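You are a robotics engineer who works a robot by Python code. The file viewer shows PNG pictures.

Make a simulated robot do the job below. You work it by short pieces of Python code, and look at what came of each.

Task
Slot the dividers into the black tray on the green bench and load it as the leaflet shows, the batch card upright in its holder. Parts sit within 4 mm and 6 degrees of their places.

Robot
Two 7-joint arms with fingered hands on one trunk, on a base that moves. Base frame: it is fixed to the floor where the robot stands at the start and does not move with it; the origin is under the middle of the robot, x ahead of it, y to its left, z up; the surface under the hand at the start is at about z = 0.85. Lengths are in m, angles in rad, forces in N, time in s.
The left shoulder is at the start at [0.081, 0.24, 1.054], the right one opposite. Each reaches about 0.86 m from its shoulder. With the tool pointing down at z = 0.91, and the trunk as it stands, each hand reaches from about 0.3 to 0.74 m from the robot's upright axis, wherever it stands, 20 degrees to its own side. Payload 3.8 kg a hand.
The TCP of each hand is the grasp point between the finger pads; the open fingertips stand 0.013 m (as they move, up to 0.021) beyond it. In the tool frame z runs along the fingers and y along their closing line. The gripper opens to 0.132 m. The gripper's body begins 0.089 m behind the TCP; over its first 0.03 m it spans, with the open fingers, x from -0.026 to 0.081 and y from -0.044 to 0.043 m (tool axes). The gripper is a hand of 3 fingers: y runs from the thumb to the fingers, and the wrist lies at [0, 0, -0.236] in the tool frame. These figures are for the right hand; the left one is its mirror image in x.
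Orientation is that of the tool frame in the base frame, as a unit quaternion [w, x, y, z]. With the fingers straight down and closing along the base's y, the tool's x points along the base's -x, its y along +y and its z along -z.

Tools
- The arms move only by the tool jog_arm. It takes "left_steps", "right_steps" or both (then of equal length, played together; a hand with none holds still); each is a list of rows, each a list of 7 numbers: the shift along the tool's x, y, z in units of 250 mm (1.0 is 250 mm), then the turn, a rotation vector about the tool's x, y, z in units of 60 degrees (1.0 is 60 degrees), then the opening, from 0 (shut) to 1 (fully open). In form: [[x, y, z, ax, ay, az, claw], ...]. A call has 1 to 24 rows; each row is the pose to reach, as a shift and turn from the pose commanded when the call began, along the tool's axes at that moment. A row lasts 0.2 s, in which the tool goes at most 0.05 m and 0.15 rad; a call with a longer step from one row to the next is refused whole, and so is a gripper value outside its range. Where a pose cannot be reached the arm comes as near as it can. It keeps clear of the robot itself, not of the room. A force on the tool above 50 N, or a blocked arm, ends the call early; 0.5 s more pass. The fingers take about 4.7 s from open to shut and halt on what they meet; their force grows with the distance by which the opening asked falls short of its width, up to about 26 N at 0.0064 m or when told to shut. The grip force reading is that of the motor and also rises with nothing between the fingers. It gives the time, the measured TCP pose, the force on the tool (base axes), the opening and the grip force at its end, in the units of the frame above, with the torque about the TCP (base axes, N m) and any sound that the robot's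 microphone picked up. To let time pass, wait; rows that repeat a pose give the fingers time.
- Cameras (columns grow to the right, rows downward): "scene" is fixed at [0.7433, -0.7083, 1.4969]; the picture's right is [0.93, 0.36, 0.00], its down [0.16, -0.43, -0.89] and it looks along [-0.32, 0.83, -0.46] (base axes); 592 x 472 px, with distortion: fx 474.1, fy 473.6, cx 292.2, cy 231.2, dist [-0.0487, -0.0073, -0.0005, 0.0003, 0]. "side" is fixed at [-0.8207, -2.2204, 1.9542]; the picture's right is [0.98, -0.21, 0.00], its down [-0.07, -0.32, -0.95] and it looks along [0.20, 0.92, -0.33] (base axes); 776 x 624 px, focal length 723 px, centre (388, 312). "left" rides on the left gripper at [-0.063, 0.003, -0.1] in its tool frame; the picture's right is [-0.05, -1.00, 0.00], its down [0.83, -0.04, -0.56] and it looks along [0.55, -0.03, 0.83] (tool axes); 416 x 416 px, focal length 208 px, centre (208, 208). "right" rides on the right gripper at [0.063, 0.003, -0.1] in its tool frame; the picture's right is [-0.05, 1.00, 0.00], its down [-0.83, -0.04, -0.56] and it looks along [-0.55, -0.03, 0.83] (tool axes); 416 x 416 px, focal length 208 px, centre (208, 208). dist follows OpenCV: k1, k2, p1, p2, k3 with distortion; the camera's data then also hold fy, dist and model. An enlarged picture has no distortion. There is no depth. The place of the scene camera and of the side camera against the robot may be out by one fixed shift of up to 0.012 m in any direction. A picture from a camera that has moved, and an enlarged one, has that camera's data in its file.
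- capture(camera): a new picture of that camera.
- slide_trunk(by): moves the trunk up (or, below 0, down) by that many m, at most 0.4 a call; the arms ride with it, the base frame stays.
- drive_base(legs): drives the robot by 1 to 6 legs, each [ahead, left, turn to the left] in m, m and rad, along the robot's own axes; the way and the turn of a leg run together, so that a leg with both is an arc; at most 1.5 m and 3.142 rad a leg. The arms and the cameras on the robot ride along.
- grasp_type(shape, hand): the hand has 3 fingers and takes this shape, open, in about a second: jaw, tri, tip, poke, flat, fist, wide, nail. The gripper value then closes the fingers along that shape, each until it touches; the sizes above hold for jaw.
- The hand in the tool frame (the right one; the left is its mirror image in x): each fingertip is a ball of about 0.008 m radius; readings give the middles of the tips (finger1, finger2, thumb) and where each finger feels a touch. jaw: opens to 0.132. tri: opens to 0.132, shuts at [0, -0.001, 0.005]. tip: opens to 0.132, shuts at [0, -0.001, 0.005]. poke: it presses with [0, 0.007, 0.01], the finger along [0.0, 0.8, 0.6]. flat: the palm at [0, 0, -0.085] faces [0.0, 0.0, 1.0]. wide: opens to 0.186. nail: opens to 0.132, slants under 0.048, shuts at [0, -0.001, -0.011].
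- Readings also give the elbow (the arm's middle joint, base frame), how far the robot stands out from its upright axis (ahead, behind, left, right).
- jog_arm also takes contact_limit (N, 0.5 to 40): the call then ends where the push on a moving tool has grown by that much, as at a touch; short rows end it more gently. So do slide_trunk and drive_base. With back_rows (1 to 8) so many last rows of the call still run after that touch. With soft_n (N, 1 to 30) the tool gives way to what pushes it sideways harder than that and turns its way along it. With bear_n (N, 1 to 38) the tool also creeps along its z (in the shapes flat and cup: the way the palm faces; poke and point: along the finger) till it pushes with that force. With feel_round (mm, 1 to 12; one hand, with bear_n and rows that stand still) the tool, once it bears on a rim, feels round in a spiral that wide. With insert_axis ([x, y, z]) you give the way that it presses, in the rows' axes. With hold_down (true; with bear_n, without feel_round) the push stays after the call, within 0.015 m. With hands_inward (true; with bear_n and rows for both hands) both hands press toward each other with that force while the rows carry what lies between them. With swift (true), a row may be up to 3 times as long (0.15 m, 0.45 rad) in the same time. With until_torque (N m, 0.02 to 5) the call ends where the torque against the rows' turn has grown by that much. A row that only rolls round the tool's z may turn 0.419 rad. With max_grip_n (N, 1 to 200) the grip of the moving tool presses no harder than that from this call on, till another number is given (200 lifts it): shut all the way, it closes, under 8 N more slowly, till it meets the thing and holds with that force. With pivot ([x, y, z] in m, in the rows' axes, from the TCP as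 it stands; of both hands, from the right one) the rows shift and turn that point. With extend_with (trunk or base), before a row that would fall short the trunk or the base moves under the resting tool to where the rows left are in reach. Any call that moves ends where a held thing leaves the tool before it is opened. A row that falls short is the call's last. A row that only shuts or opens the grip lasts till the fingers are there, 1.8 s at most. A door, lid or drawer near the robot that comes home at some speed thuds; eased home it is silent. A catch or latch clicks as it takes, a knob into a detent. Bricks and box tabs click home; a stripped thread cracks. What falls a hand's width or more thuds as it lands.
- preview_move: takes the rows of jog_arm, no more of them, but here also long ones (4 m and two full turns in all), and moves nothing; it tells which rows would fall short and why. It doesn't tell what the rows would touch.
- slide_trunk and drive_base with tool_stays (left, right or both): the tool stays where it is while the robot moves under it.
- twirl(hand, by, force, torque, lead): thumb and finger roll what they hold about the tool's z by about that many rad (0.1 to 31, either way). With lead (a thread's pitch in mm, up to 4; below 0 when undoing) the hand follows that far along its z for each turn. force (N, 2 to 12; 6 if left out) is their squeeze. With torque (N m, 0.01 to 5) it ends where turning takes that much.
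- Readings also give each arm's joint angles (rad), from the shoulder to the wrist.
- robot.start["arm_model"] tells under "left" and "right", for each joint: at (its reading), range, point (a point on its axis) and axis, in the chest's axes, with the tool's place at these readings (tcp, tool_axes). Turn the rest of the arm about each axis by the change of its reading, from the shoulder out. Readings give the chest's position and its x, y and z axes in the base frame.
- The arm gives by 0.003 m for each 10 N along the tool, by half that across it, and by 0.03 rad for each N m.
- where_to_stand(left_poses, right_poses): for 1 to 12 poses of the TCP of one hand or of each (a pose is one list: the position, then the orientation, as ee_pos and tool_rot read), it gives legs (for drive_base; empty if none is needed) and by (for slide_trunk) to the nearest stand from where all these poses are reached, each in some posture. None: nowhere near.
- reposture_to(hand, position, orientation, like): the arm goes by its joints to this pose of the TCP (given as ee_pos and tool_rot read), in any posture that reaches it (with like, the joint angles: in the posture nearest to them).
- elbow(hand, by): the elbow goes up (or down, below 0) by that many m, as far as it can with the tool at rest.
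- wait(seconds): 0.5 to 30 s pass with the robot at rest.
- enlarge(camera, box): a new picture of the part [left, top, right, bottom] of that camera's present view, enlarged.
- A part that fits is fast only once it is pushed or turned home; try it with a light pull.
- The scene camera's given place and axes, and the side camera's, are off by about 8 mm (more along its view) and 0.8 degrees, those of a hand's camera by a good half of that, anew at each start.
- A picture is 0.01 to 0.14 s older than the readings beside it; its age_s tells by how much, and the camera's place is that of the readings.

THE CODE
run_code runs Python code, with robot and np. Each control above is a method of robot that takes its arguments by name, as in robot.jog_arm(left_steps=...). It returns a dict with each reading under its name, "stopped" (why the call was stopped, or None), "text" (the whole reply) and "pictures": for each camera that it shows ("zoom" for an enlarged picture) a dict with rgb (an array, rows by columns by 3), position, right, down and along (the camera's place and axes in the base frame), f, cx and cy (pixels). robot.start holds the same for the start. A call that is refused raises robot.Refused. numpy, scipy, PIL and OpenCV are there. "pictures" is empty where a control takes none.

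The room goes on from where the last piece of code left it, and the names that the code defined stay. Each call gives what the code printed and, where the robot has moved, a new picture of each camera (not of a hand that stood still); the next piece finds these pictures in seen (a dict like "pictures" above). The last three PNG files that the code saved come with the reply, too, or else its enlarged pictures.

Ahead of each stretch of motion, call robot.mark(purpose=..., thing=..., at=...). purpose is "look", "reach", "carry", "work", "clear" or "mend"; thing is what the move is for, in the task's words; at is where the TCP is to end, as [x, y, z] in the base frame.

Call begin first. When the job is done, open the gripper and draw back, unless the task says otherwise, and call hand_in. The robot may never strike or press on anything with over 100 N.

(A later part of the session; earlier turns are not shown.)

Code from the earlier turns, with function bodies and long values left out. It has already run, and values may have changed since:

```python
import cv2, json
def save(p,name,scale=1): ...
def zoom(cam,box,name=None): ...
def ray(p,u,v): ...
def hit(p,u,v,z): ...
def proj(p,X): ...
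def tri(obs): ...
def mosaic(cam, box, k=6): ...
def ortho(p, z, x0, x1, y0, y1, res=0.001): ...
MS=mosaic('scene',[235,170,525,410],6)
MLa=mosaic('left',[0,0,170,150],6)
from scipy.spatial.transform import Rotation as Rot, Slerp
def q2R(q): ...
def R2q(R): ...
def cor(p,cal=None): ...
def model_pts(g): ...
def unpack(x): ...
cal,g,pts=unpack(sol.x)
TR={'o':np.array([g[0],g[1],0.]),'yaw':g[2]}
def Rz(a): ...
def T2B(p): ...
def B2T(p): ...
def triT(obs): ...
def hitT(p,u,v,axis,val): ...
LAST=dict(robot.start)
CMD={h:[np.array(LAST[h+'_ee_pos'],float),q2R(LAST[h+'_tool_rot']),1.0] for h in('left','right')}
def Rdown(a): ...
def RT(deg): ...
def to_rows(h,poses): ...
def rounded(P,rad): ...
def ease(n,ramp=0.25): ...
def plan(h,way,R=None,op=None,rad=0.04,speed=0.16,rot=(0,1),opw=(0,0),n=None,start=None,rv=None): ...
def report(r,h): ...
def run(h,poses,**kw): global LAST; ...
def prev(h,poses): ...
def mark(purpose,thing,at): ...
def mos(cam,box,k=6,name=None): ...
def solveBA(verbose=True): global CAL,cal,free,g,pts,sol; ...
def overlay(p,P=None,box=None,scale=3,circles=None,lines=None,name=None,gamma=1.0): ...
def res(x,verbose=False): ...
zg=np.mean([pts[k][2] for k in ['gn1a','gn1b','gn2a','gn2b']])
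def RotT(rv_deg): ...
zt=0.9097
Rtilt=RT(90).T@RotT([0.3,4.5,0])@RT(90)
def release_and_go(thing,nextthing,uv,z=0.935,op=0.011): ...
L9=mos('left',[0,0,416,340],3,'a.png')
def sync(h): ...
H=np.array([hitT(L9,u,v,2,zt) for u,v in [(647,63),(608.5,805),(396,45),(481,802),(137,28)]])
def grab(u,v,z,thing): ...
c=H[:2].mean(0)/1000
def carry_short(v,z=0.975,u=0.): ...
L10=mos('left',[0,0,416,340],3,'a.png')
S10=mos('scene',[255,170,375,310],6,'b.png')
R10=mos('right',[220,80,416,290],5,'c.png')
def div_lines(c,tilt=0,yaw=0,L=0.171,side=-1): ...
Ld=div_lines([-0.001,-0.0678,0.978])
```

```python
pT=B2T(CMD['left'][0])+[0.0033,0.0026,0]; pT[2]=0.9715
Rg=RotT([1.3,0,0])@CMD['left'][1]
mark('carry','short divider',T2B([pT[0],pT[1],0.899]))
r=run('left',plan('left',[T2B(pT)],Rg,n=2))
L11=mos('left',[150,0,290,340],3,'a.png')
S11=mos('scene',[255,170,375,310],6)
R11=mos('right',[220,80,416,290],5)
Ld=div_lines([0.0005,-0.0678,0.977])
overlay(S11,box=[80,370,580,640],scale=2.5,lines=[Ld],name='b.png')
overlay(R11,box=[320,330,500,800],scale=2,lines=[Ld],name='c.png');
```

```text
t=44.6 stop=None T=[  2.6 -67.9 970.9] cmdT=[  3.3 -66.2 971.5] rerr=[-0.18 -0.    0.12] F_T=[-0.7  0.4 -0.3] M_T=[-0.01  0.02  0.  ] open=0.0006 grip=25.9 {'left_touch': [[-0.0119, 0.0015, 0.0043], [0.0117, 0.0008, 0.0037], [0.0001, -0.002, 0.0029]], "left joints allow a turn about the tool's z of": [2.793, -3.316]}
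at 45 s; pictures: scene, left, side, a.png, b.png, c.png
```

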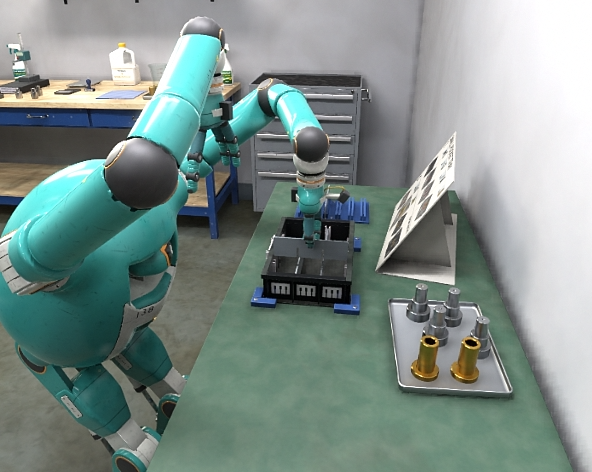

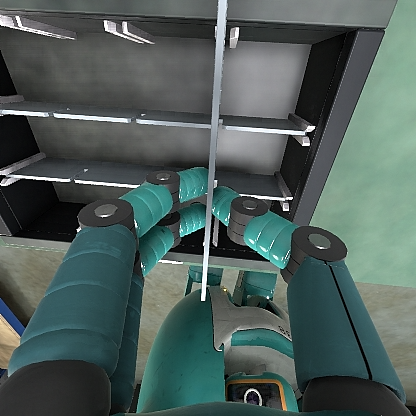

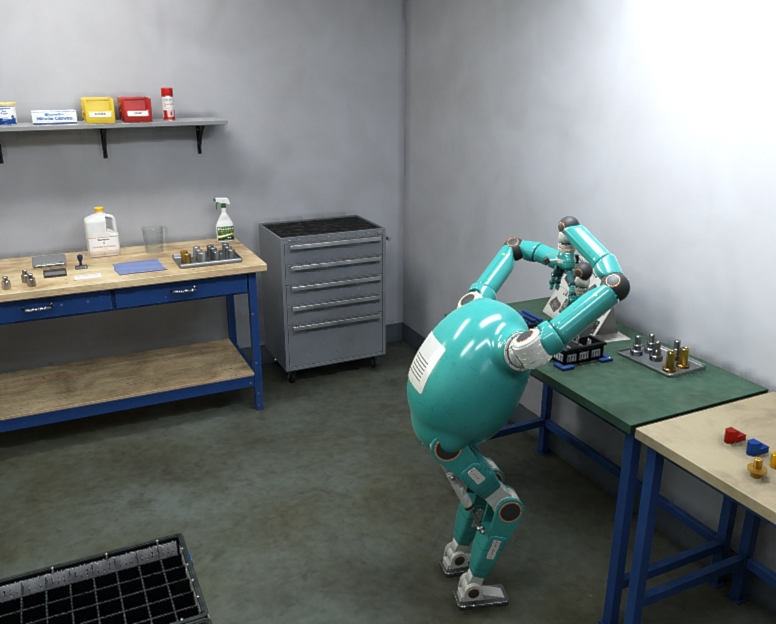

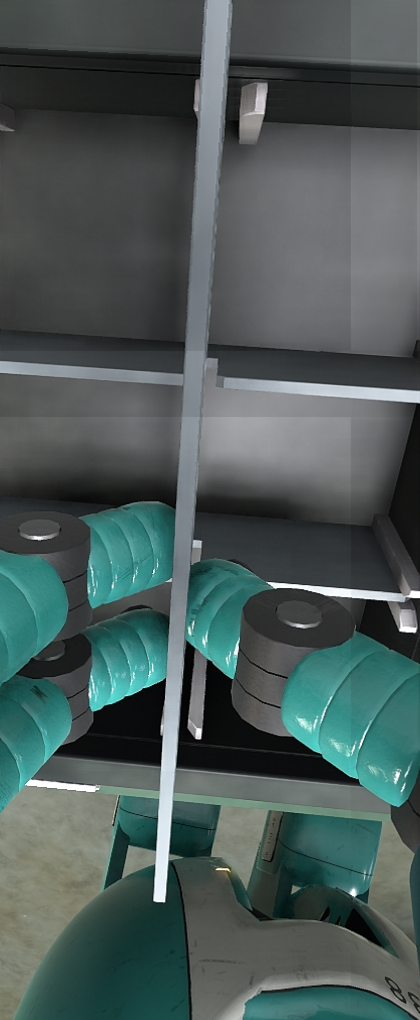

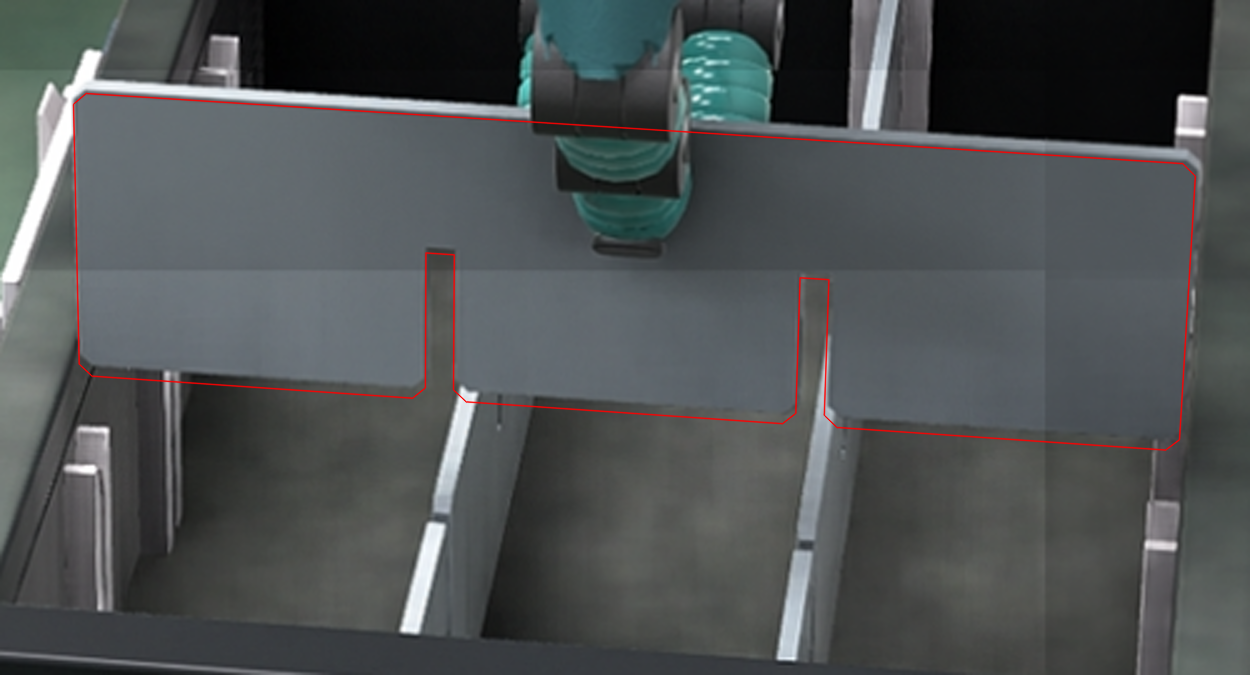

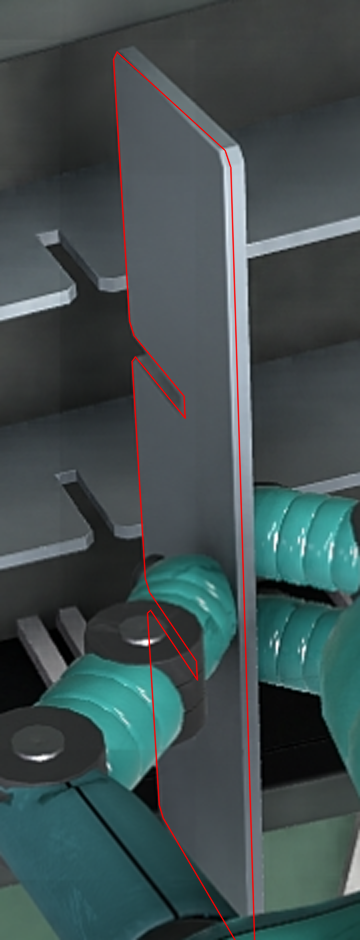

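```python
def slide_down(thing,z,d=(0,0),rv=(0,0,0),lim=6,n=16):
    pT=B2T(CMD['left'][0])+[d[0],d[1],0]
    a=pT.copy();a[2]-=0.003; b=pT.copy(); b[2]=z
    mark('carry',thing,T2B(b))
    return run('left',plan('left',[T2B(a),T2B(b)],RotT(rv)@CMD['left'][1],n=n,rot=(0,0.12),rad=0.002),contact_limit=lim)
r=slide_down('short divider',0.898)
S12=mos('scene',[255,170,375,310],6,'b.png')
R12=mos('right',[220,80,416,260],5,'c.png')
```

```text
t=46.1 stop=stopped in row 5 (left hand): the force on the tool changed by as much as was asked; the commanded pose now lies on the row's line, as far along as the tool got T=[  1.7 -68.  961.2] cmdT=[  3.3 -66.2 898. ] rerr=[-0.08 -0.13  0.11] F_T=[-4.7  0.3  2.9] M_T=[-0.   -0.09  0.  ] open=0.0012 grip=26.1 {'left_touch': [[-0.0122, 0.0011, 0.0037], [0.0117, 0.0015, 0.0039], [0.0, -0.0019, 0.0021]], "left joints allow a turn about the tool's z of": [2.793, -3.316], 'stopped in row 5 (left hand)': "the force on the tool changed by as much as was asked; the commanded pose now lies on the row's line, as far along as the tool got"}
time_s: 46.1
left_ee_pos: [0.4439, 0.1908, 0.9612]
left_tool_rot: [-0.002, -0.114, 0.992, 0.05]
left_contact_force: [-4.6, -0.8, 2.9]
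left_moment: [0.02, -0.09, 0.0]
left_opening: 0.0012
left_finger_force: 26.1
left_shape: jaw
left_fingertips: [[-0.0125, 0.0065, 0.0043], [0.0125, 0.0058, 0.0048], [0.0, -0.0076, 0.0034]]
left_touch: [[-0.0122, 0.0011, 0.0037], [0.0117, 0.0015, 0.0039], [0.0, -0.0019, 0.0021]]
left_joint angles: [-0.438, 2.56, 1.176, 1.841, -1.04, 1.463, -0.33]
left_elbow: [0.2699, 0.4058, 1.2373]
right_ee_pos: [0.3031, 0.0249, 1.1782]
right_tool_rot: [0.0, 0.001, 1.0, 0.0]
right_contact_force: [0.0, 0.2, 0.5]
right_moment: [-0.01, 0.0, -0.02]
right_opening: 0.1319
right_finger_force: 0.1
right_shape: jaw
right_fingertips: [[0.0117, 0.0742, 0.0055], [-0.012, 0.0743, 0.0052], [0.0003, -0.075, 0.0037]]
right_joint angles: [2.602, 0.648, -0.908, 1.614, 2.244, -2.011, 0.269]
right_elbow: [0.3497, -0.2363, 1.2712]
left joints allow a turn about the tool's z of: [2.793, -3.316]
trunk travel left (down, up): [-0.364, 0.117]
robot x, y, heading: [0.0015, -0.0005, 0.002]
stands out: [0.532, 0.28, 0.48, 0.305]
chest position: [0.0435, -0.0009, 1.0624]
chest axes: [[0.8847, 0.0001, -0.4662], [0.0, 1.0, 0.0001], [0.4662, -0.0001, 0.8847]]
stopped in row 5 (left hand): the force on the tool changed by as much as was asked; the commanded pose now lies on the row's line, as far along as the tool got
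at 46 s; pictures: scene, left, side, b.png, c.png
```

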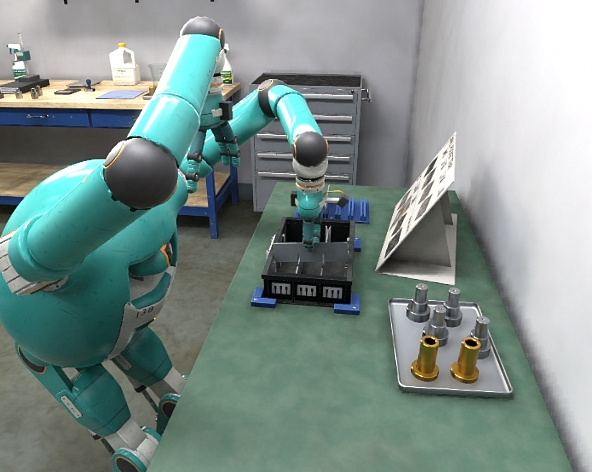

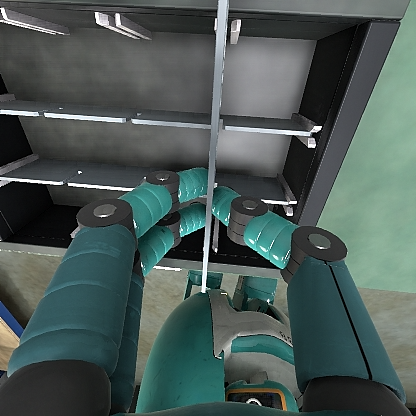

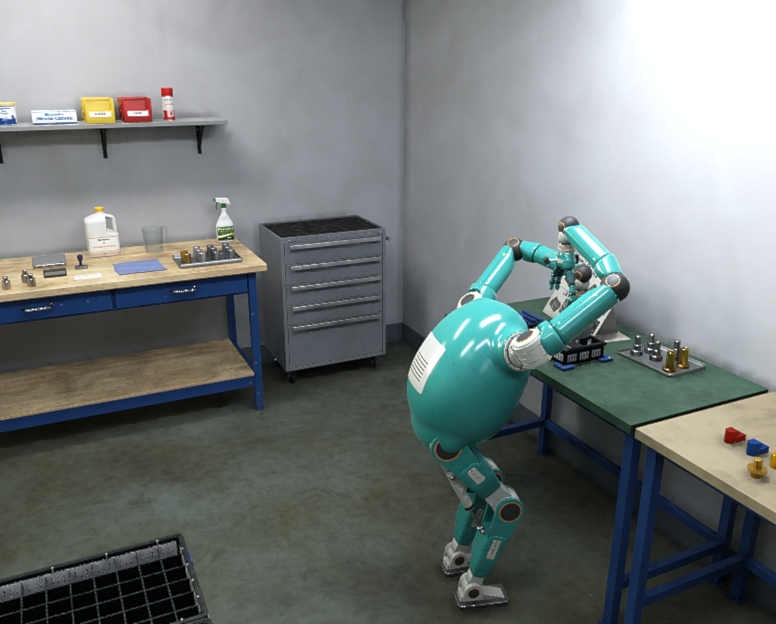

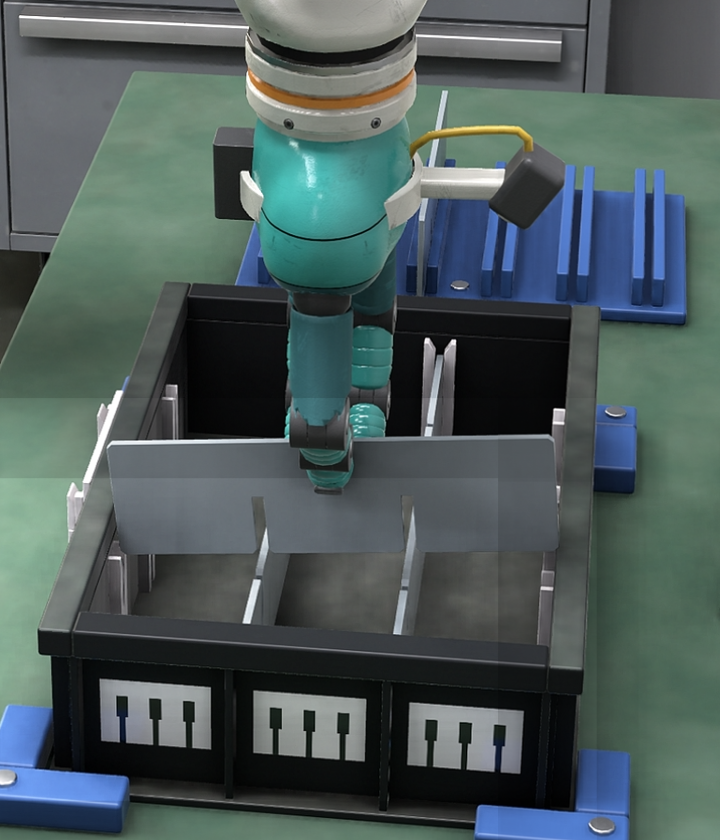

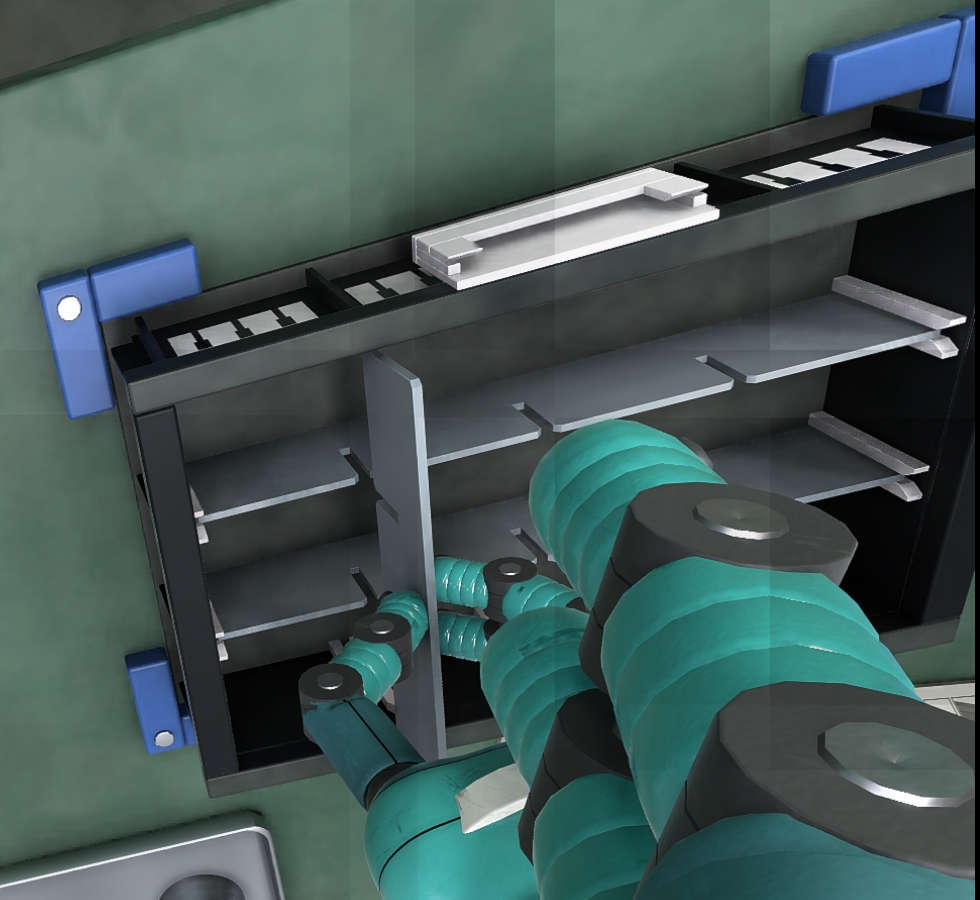

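```python
print('scene',[hitT(S12,u,v,1,-0.0693) for u,v in [(113,445),(549,439),(108,450),(119,548),(124,553),(257,496),(407,495),(554,444),(558,545),(552,550)]])
print('rim',[hitT(S12,u,v,2,g[6]) for u,v in [(190,297),(571,319),(80,613),(549,646)]])
print('rim0',[hitT(S11,u,v,2,g[6]) for u,v in [(189,297),(569,319),(78,613),(546,646)]])
save(cv2.resize(S12['rgb'][420:660,480:620],None,fx=5,fy=5,interpolation=cv2.INTER_CUBIC),'a.png')
save(cv2.resize(S12['rgb'][420:660,50:190],None,fx=5,fy=5,interpolation=cv2.INTER_CUBIC),'b.png')
L12=mos('left',[185,0,255,70],6); save(L12,'c.png',2)
```

```text
scene [array([-83.7, -69.3, 960.3]), array([ 82.8, -69.3, 975.2]), array([-85.7, -69.3, 958. ]), array([-82.2, -69.3, 914.3]), array([-80.2, -69.3, 912.2]), array([-27.7, -69.3, 942. ]), array([ 30.1, -69.3, 946.9]), array([ 84.7, -69.3, 973.2]), array([ 88.5, -69.3, 929.4]), array([ 86.4, -69.3, 927. ])]
rim [array([-84.1, 134.8, 926. ]), array([ 87.9, 135.3, 926. ]), array([ -85.1, -136.7,  926. ]), array([  87.6, -135.8,  926. ])]
rim0 [array([-84.5, 134.7, 926. ]), array([ 87. , 135.2, 926. ]), array([ -85.8, -136.8,  926. ]), array([  86.5, -136. ,  926. ])]
at 46 s; pictures: a.png, b.png, c.png
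```

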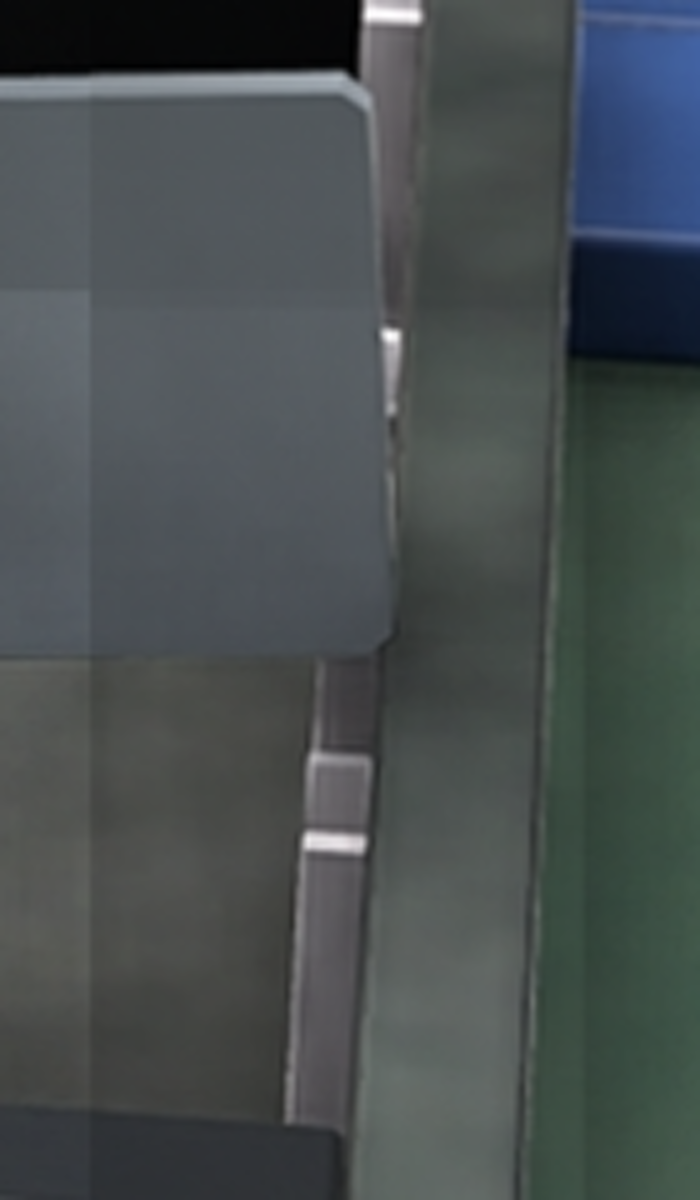

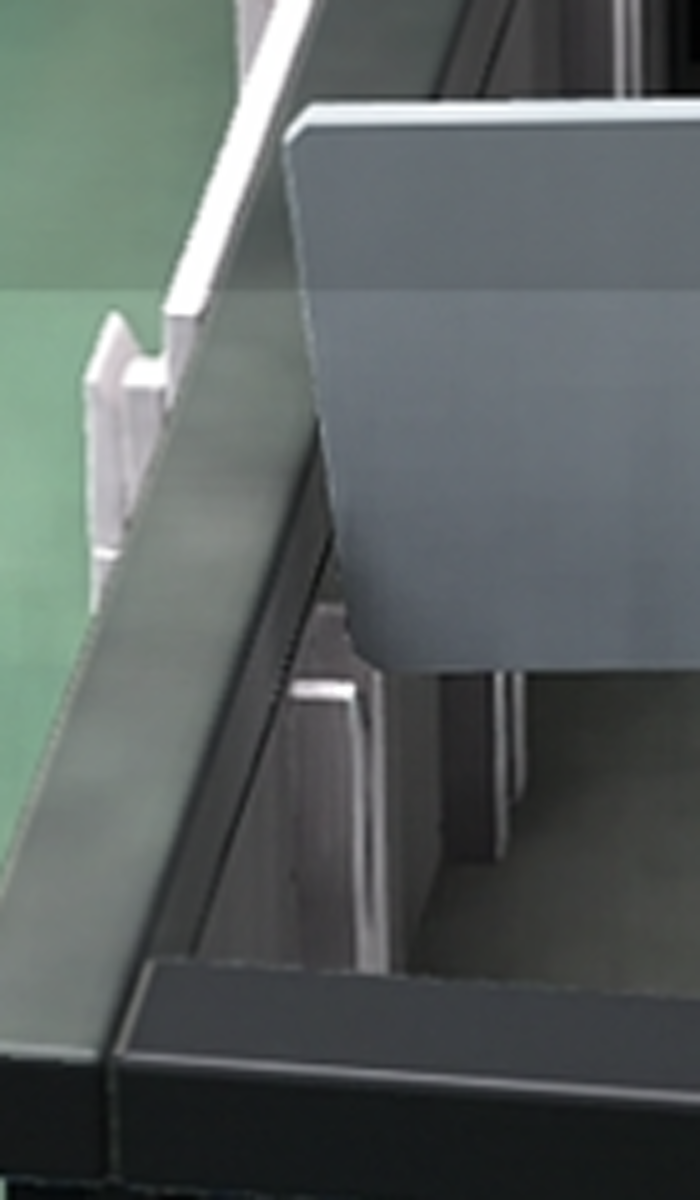

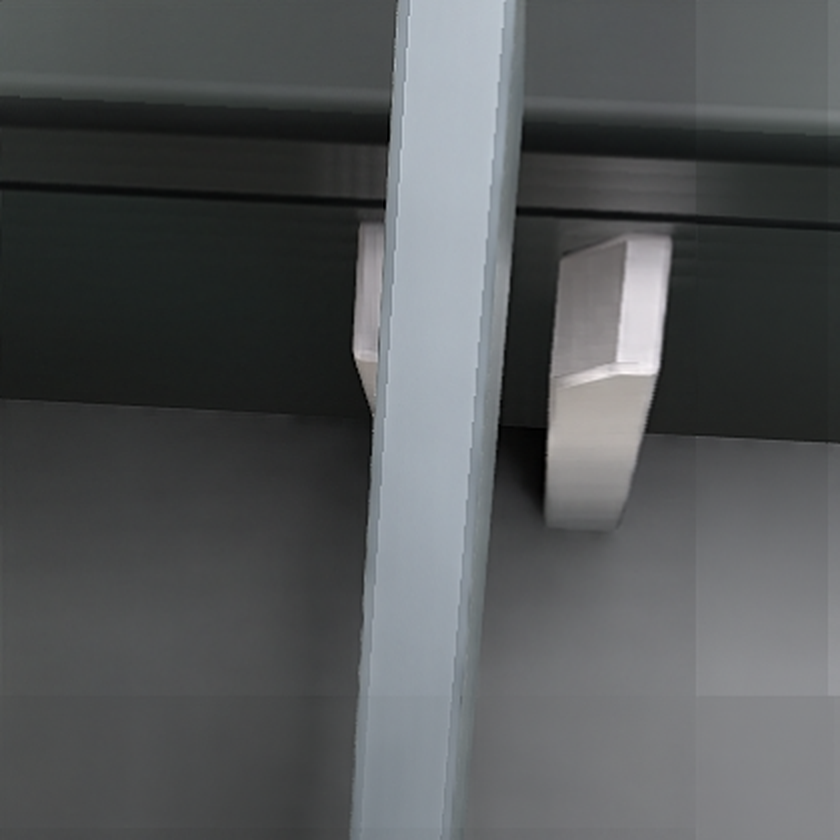

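```python
p0,Rc,c0=CMD['left']
Pv=T2B([0.0027,-0.068,0.925]); sh=Rz(TR['yaw'])@np.array([-0.0021,0,0])
ps=[(p0+sh,Rc,0.)]
for f in (0.15,0.45,0.8,1.0):
    Q=RotT([0,5.0*f,0]); ps.append((Pv+sh+Q@(p0-Pv),Q@Rc,0.))
mark('mend','short divider',ps[-1][0])
r=run('left',ps)
S13=mos('scene',[255,170,375,310],6)
R13=mos('right',[220,80,416,290],5)
def div_lines(c,tilt=0,yaw=0,L=0.1712,side=-1,pitch=0):
    h=L/2;ch=0.002;w=0.0022;s=0.0288;Hh=0.048
    P=[(-h+ch,0),(h-ch,0),(h,-ch),(h,-Hh+ch),(h-ch,-Hh),(s+w+ch,-Hh),(s+w,-Hh+ch),(s+w,-0.0235),(s-w,-0.0235),(s-w,-Hh+ch),(s-w-ch,-Hh),(-s+w+ch,-Hh),(-s+w,-Hh+ch),(-s+w,-0.0235),(-s-w,-0.0235),(-s-w,-Hh+ch),(-s-w-ch,-Hh),(-h+ch,-Hh),(-h,-Hh+ch),(-h,-ch),(-h+ch,0)]
    P=np.array([[a,side*0.0015,b] for a,b in P])@Rot.from_rotvec(np.radians([tilt,pitch,yaw])).as_matrix().T+c
    return T2B(P)
Ld=div_lines([0.0013,-0.0678,0.9678])
overlay(S13,box=[80,400,580,660],scale=2.5,lines=[Ld],name='b.png')
overlay(R13,box=[320,330,500,800],scale=2,lines=[Ld],name='c.png');
```

```text
t=47.4 stop=None T=[  4.1 -67.5 961.2] cmdT=[  2.8 -68.  961.1] rerr=[-0.21 -0.26  0.02] F_T=[ 0.4  0.9 -0.5] M_T=[-0.02  0.   -0.02] open=0.0011 grip=26.1 {'left_touch': [[-0.0111, 0.0014, 0.0035], [0.0119, 0.0011, 0.004], [-0.0003, -0.002, 0.0026]], "left joints allow a turn about the tool's z of": [2.618, -3.316]}
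at 47 s; pictures: scene, left, side, b.png, c.png
```

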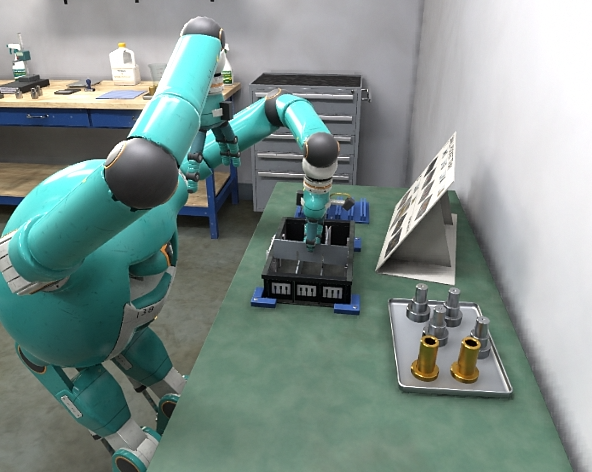

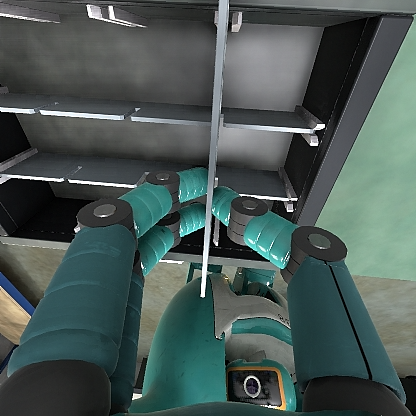

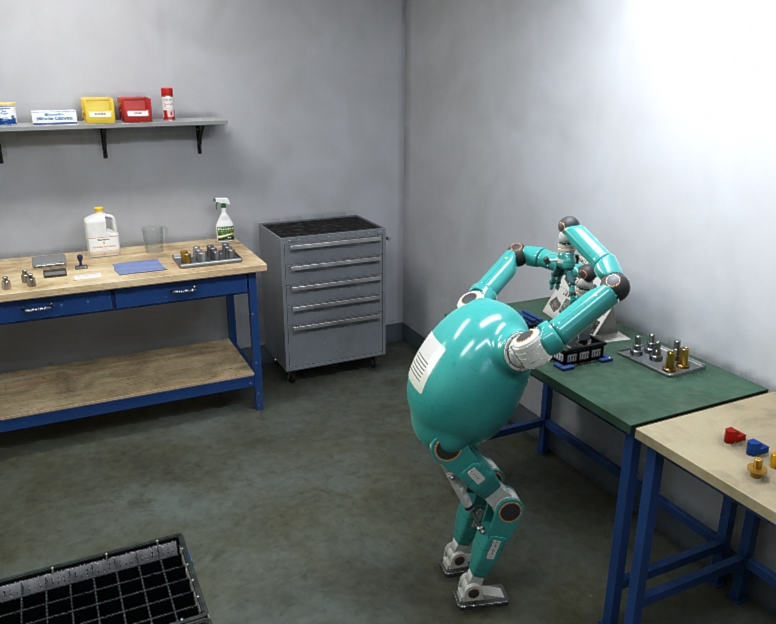

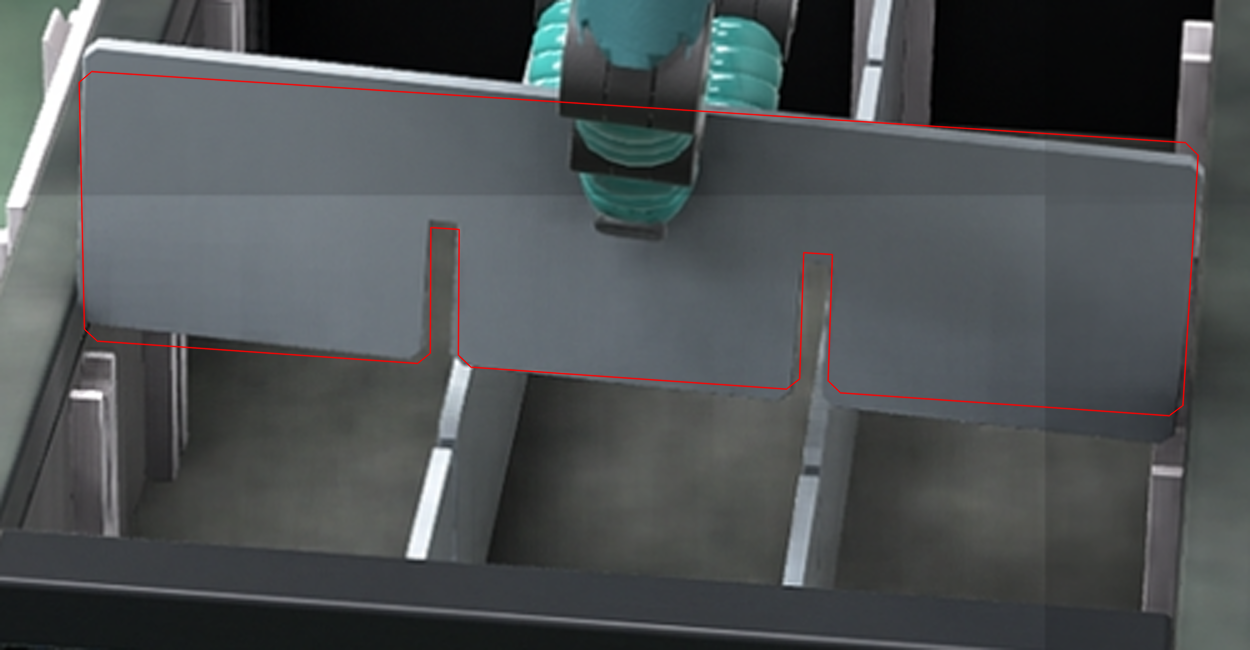

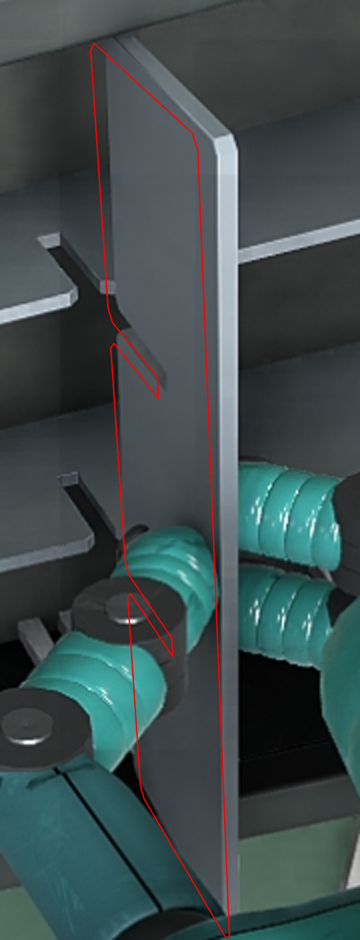

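```python
Ld=div_lines([0.002,-0.0672,0.9676],pitch=2.3,tilt=0.5)
overlay(S13,box=[80,400,580,660],scale=2.5,lines=[Ld],name='b.png')
overlay(R13,box=[320,330,500,800],scale=2,lines=[Ld],name='c.png');
L13=mos('left',[150,0,290,340],3,'a.png')
print('rim',[hitT(S13,u,v,2,g[6]) for u,v in [(80,613),(548.5,646)]])
print('slots R',hitT(R13,345,448,0,-0.0295),hitT(R13,355,567,0,0.0285))
```

```text
rim [array([ -85.1, -136.7,  926. ]), array([  87.4, -135.8,  926. ])]
slots R [-29.5 -67.7 881.9] [ 28.5 -67.2 880.5]
at 47 s; pictures: b.png, c.png, a.png
```

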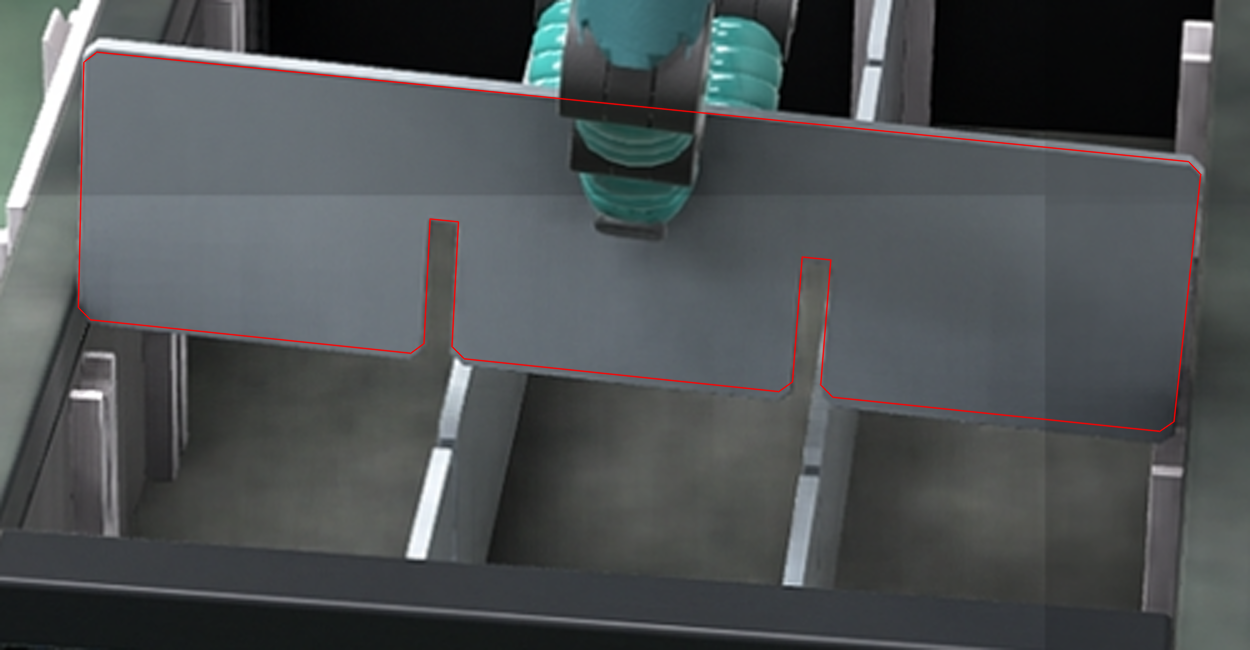

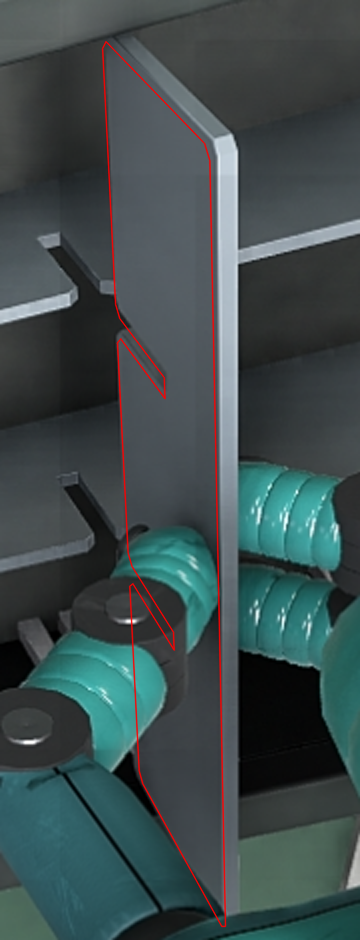

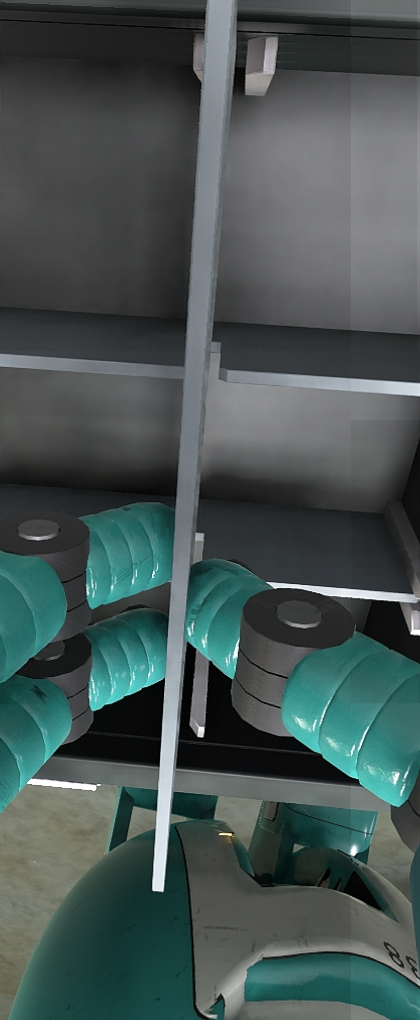

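```python
def slide_down(thing,z,d=(0,0),rv=(0,0,0),lim=6,n=15,dz0=0.002):
    p0,Rc,_=CMD['left']
    pT=B2T(p0)+[d[0],d[1],0]
    a=pT.copy();a[2]-=dz0; b=pT.copy(); b[2]=z
    mark('carry',thing,T2B(b))
    Rg=RotT(rv)@Rc
    ps=plan('left',[T2B(a)],Rg,n=2)
    ps+=plan('left',[T2B(b)],Rg,n=n,start=ps[-1])
    return run('left',ps,contact_limit=lim)
r=slide_down('short divider',0.898,d=(-0.0005,-0.0005),rv=(0,-2.35,0),n=14)
S14=mos('scene',[255,170,375,310],6,'b.png')
R14=mos('right',[220,80,416,260],5,'c.png')
```

```text
t=51.1 stop=None T=[  2.7 -68.1 900.2] cmdT=[  2.3 -68.5 898. ] rerr=[ 0.11 -0.13 -0.1 ] F_T=[0.4 0.  2.8] M_T=[0.02 0.01 0.02] open=0.0011 grip=25.9 {'left_touch': [[-0.012, 0.0011, 0.0039], [0.0121, 0.0004, 0.0047], [0.0001, -0.0018, 0.0029]], "left joints allow a turn about the tool's z of": [2.793, -3.142]}
at 51 s; pictures: scene, left, side, b.png, c.png
```

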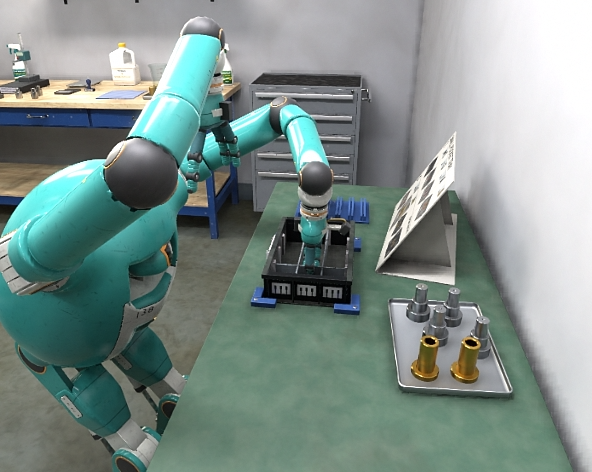

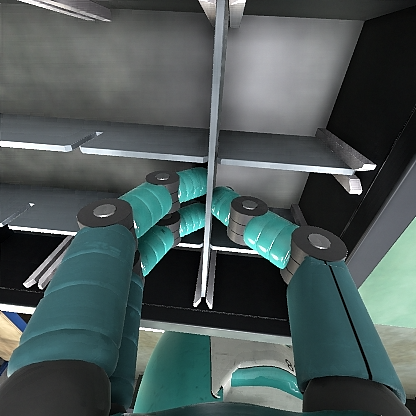

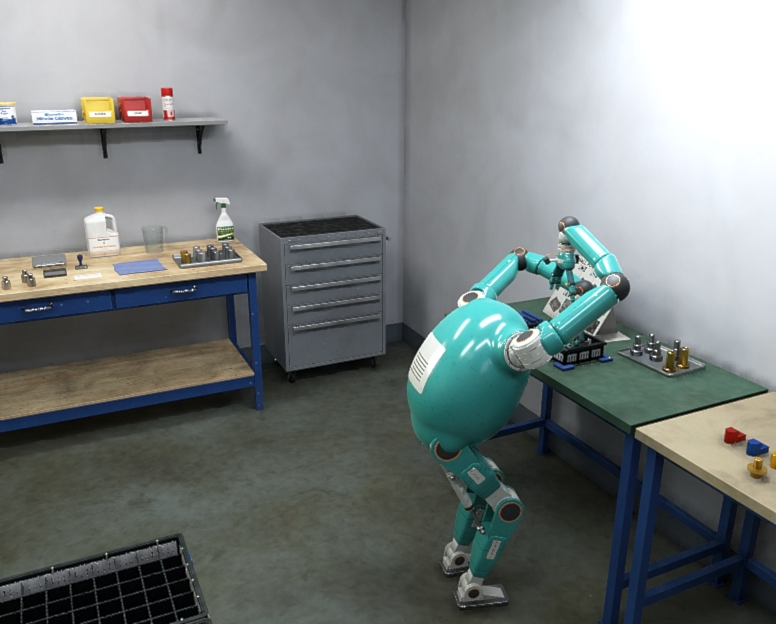

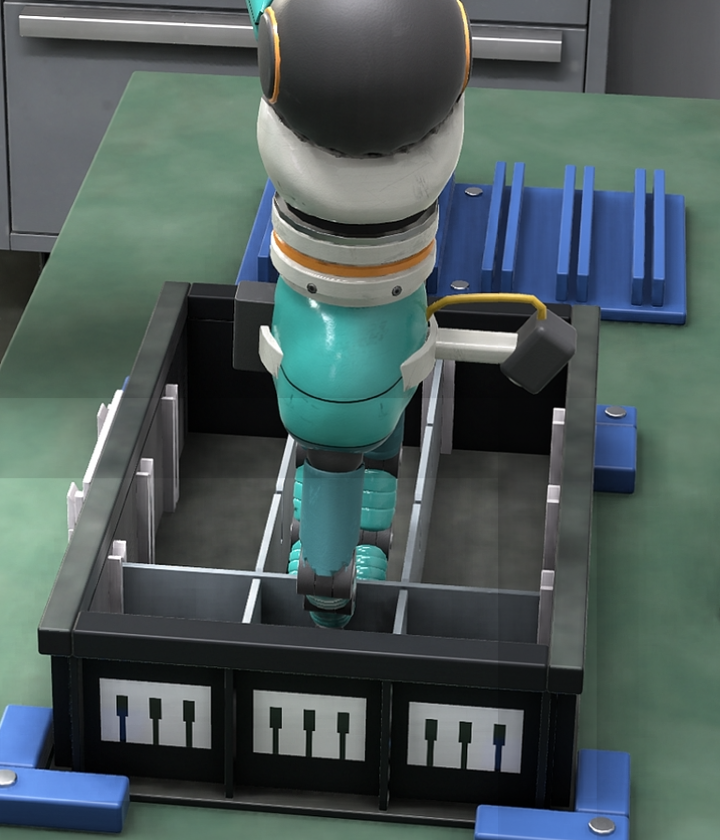

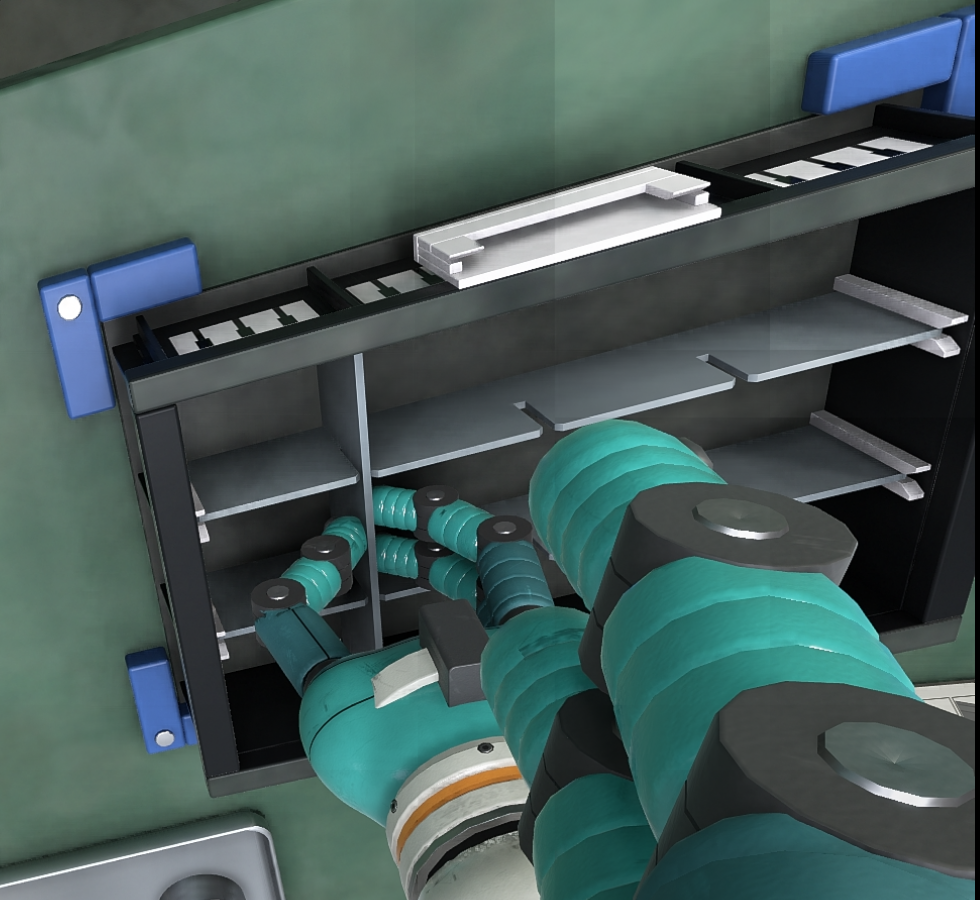

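```python
Rtilt=RT(90).T@RotT([0.3,5.7,0])@RT(90)
def release_and_go(thing,nextthing,uv,z=0.935,op=0.011,R=None):
    p,Rc,_=CMD['left']; pT=B2T(p)
    mark('clear',thing,T2B([pT[0],pT[1],0.96]))
    run('left',[(p,Rc,op/0.132)]); sync('left'); pT=B2T(CMD['left'][0])
    tgt=T2B([uv[0],uv[1],z])
    mark('reach',nextthing,tgt)
    return run('left',plan('left',[T2B([pT[0],pT[1],0.968]),T2B([uv[0],uv[1],0.968]),tgt],RT(90) if R is None else R,rad=[(0.035,0.05),(0.07,0.028)],speed=0.18,rot=(0.15,0.92)))
r=release_and_go('short divider','short divider',(0.0102,0.3598))
L15=mos('left',[0,0,300,340],3,'a.png')
S15=mos('scene',[255,170,375,310],6,'b.png')
```

```text
t=52.6 stop=None T=[  4.  -68.9 898.3] cmdT=[  2.3 -68.5 898. ] rerr=[ 0.12 -0.02  0.02] F_T=[-0.6  0.5 -1.5] M_T=[-0.03  0.02  0.  ] open=0.0119 grip=0.1 {'left_mean force': [0.13, -0.55, 1.24], 'right_mean force': [0.11, 0.13, 0.04], "left joints allow a turn about the tool's z of": [2.793, -3.142]}
t=56.7 stop=None T=[  9.1 360.3 933.7] cmdT=[ 10.2 359.8 935. ] rerr=[-0.02 -0.16 -0.08] F_T=[-0.9 -0.2 -0.2] M_T=[-0.   -0.01  0.  ] open=0.0122 grip=0.0 {"left joints allow a turn about the tool's z of": [3.142, -2.793]}
at 57 s; pictures: scene, left, side, a.png, b.png
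```

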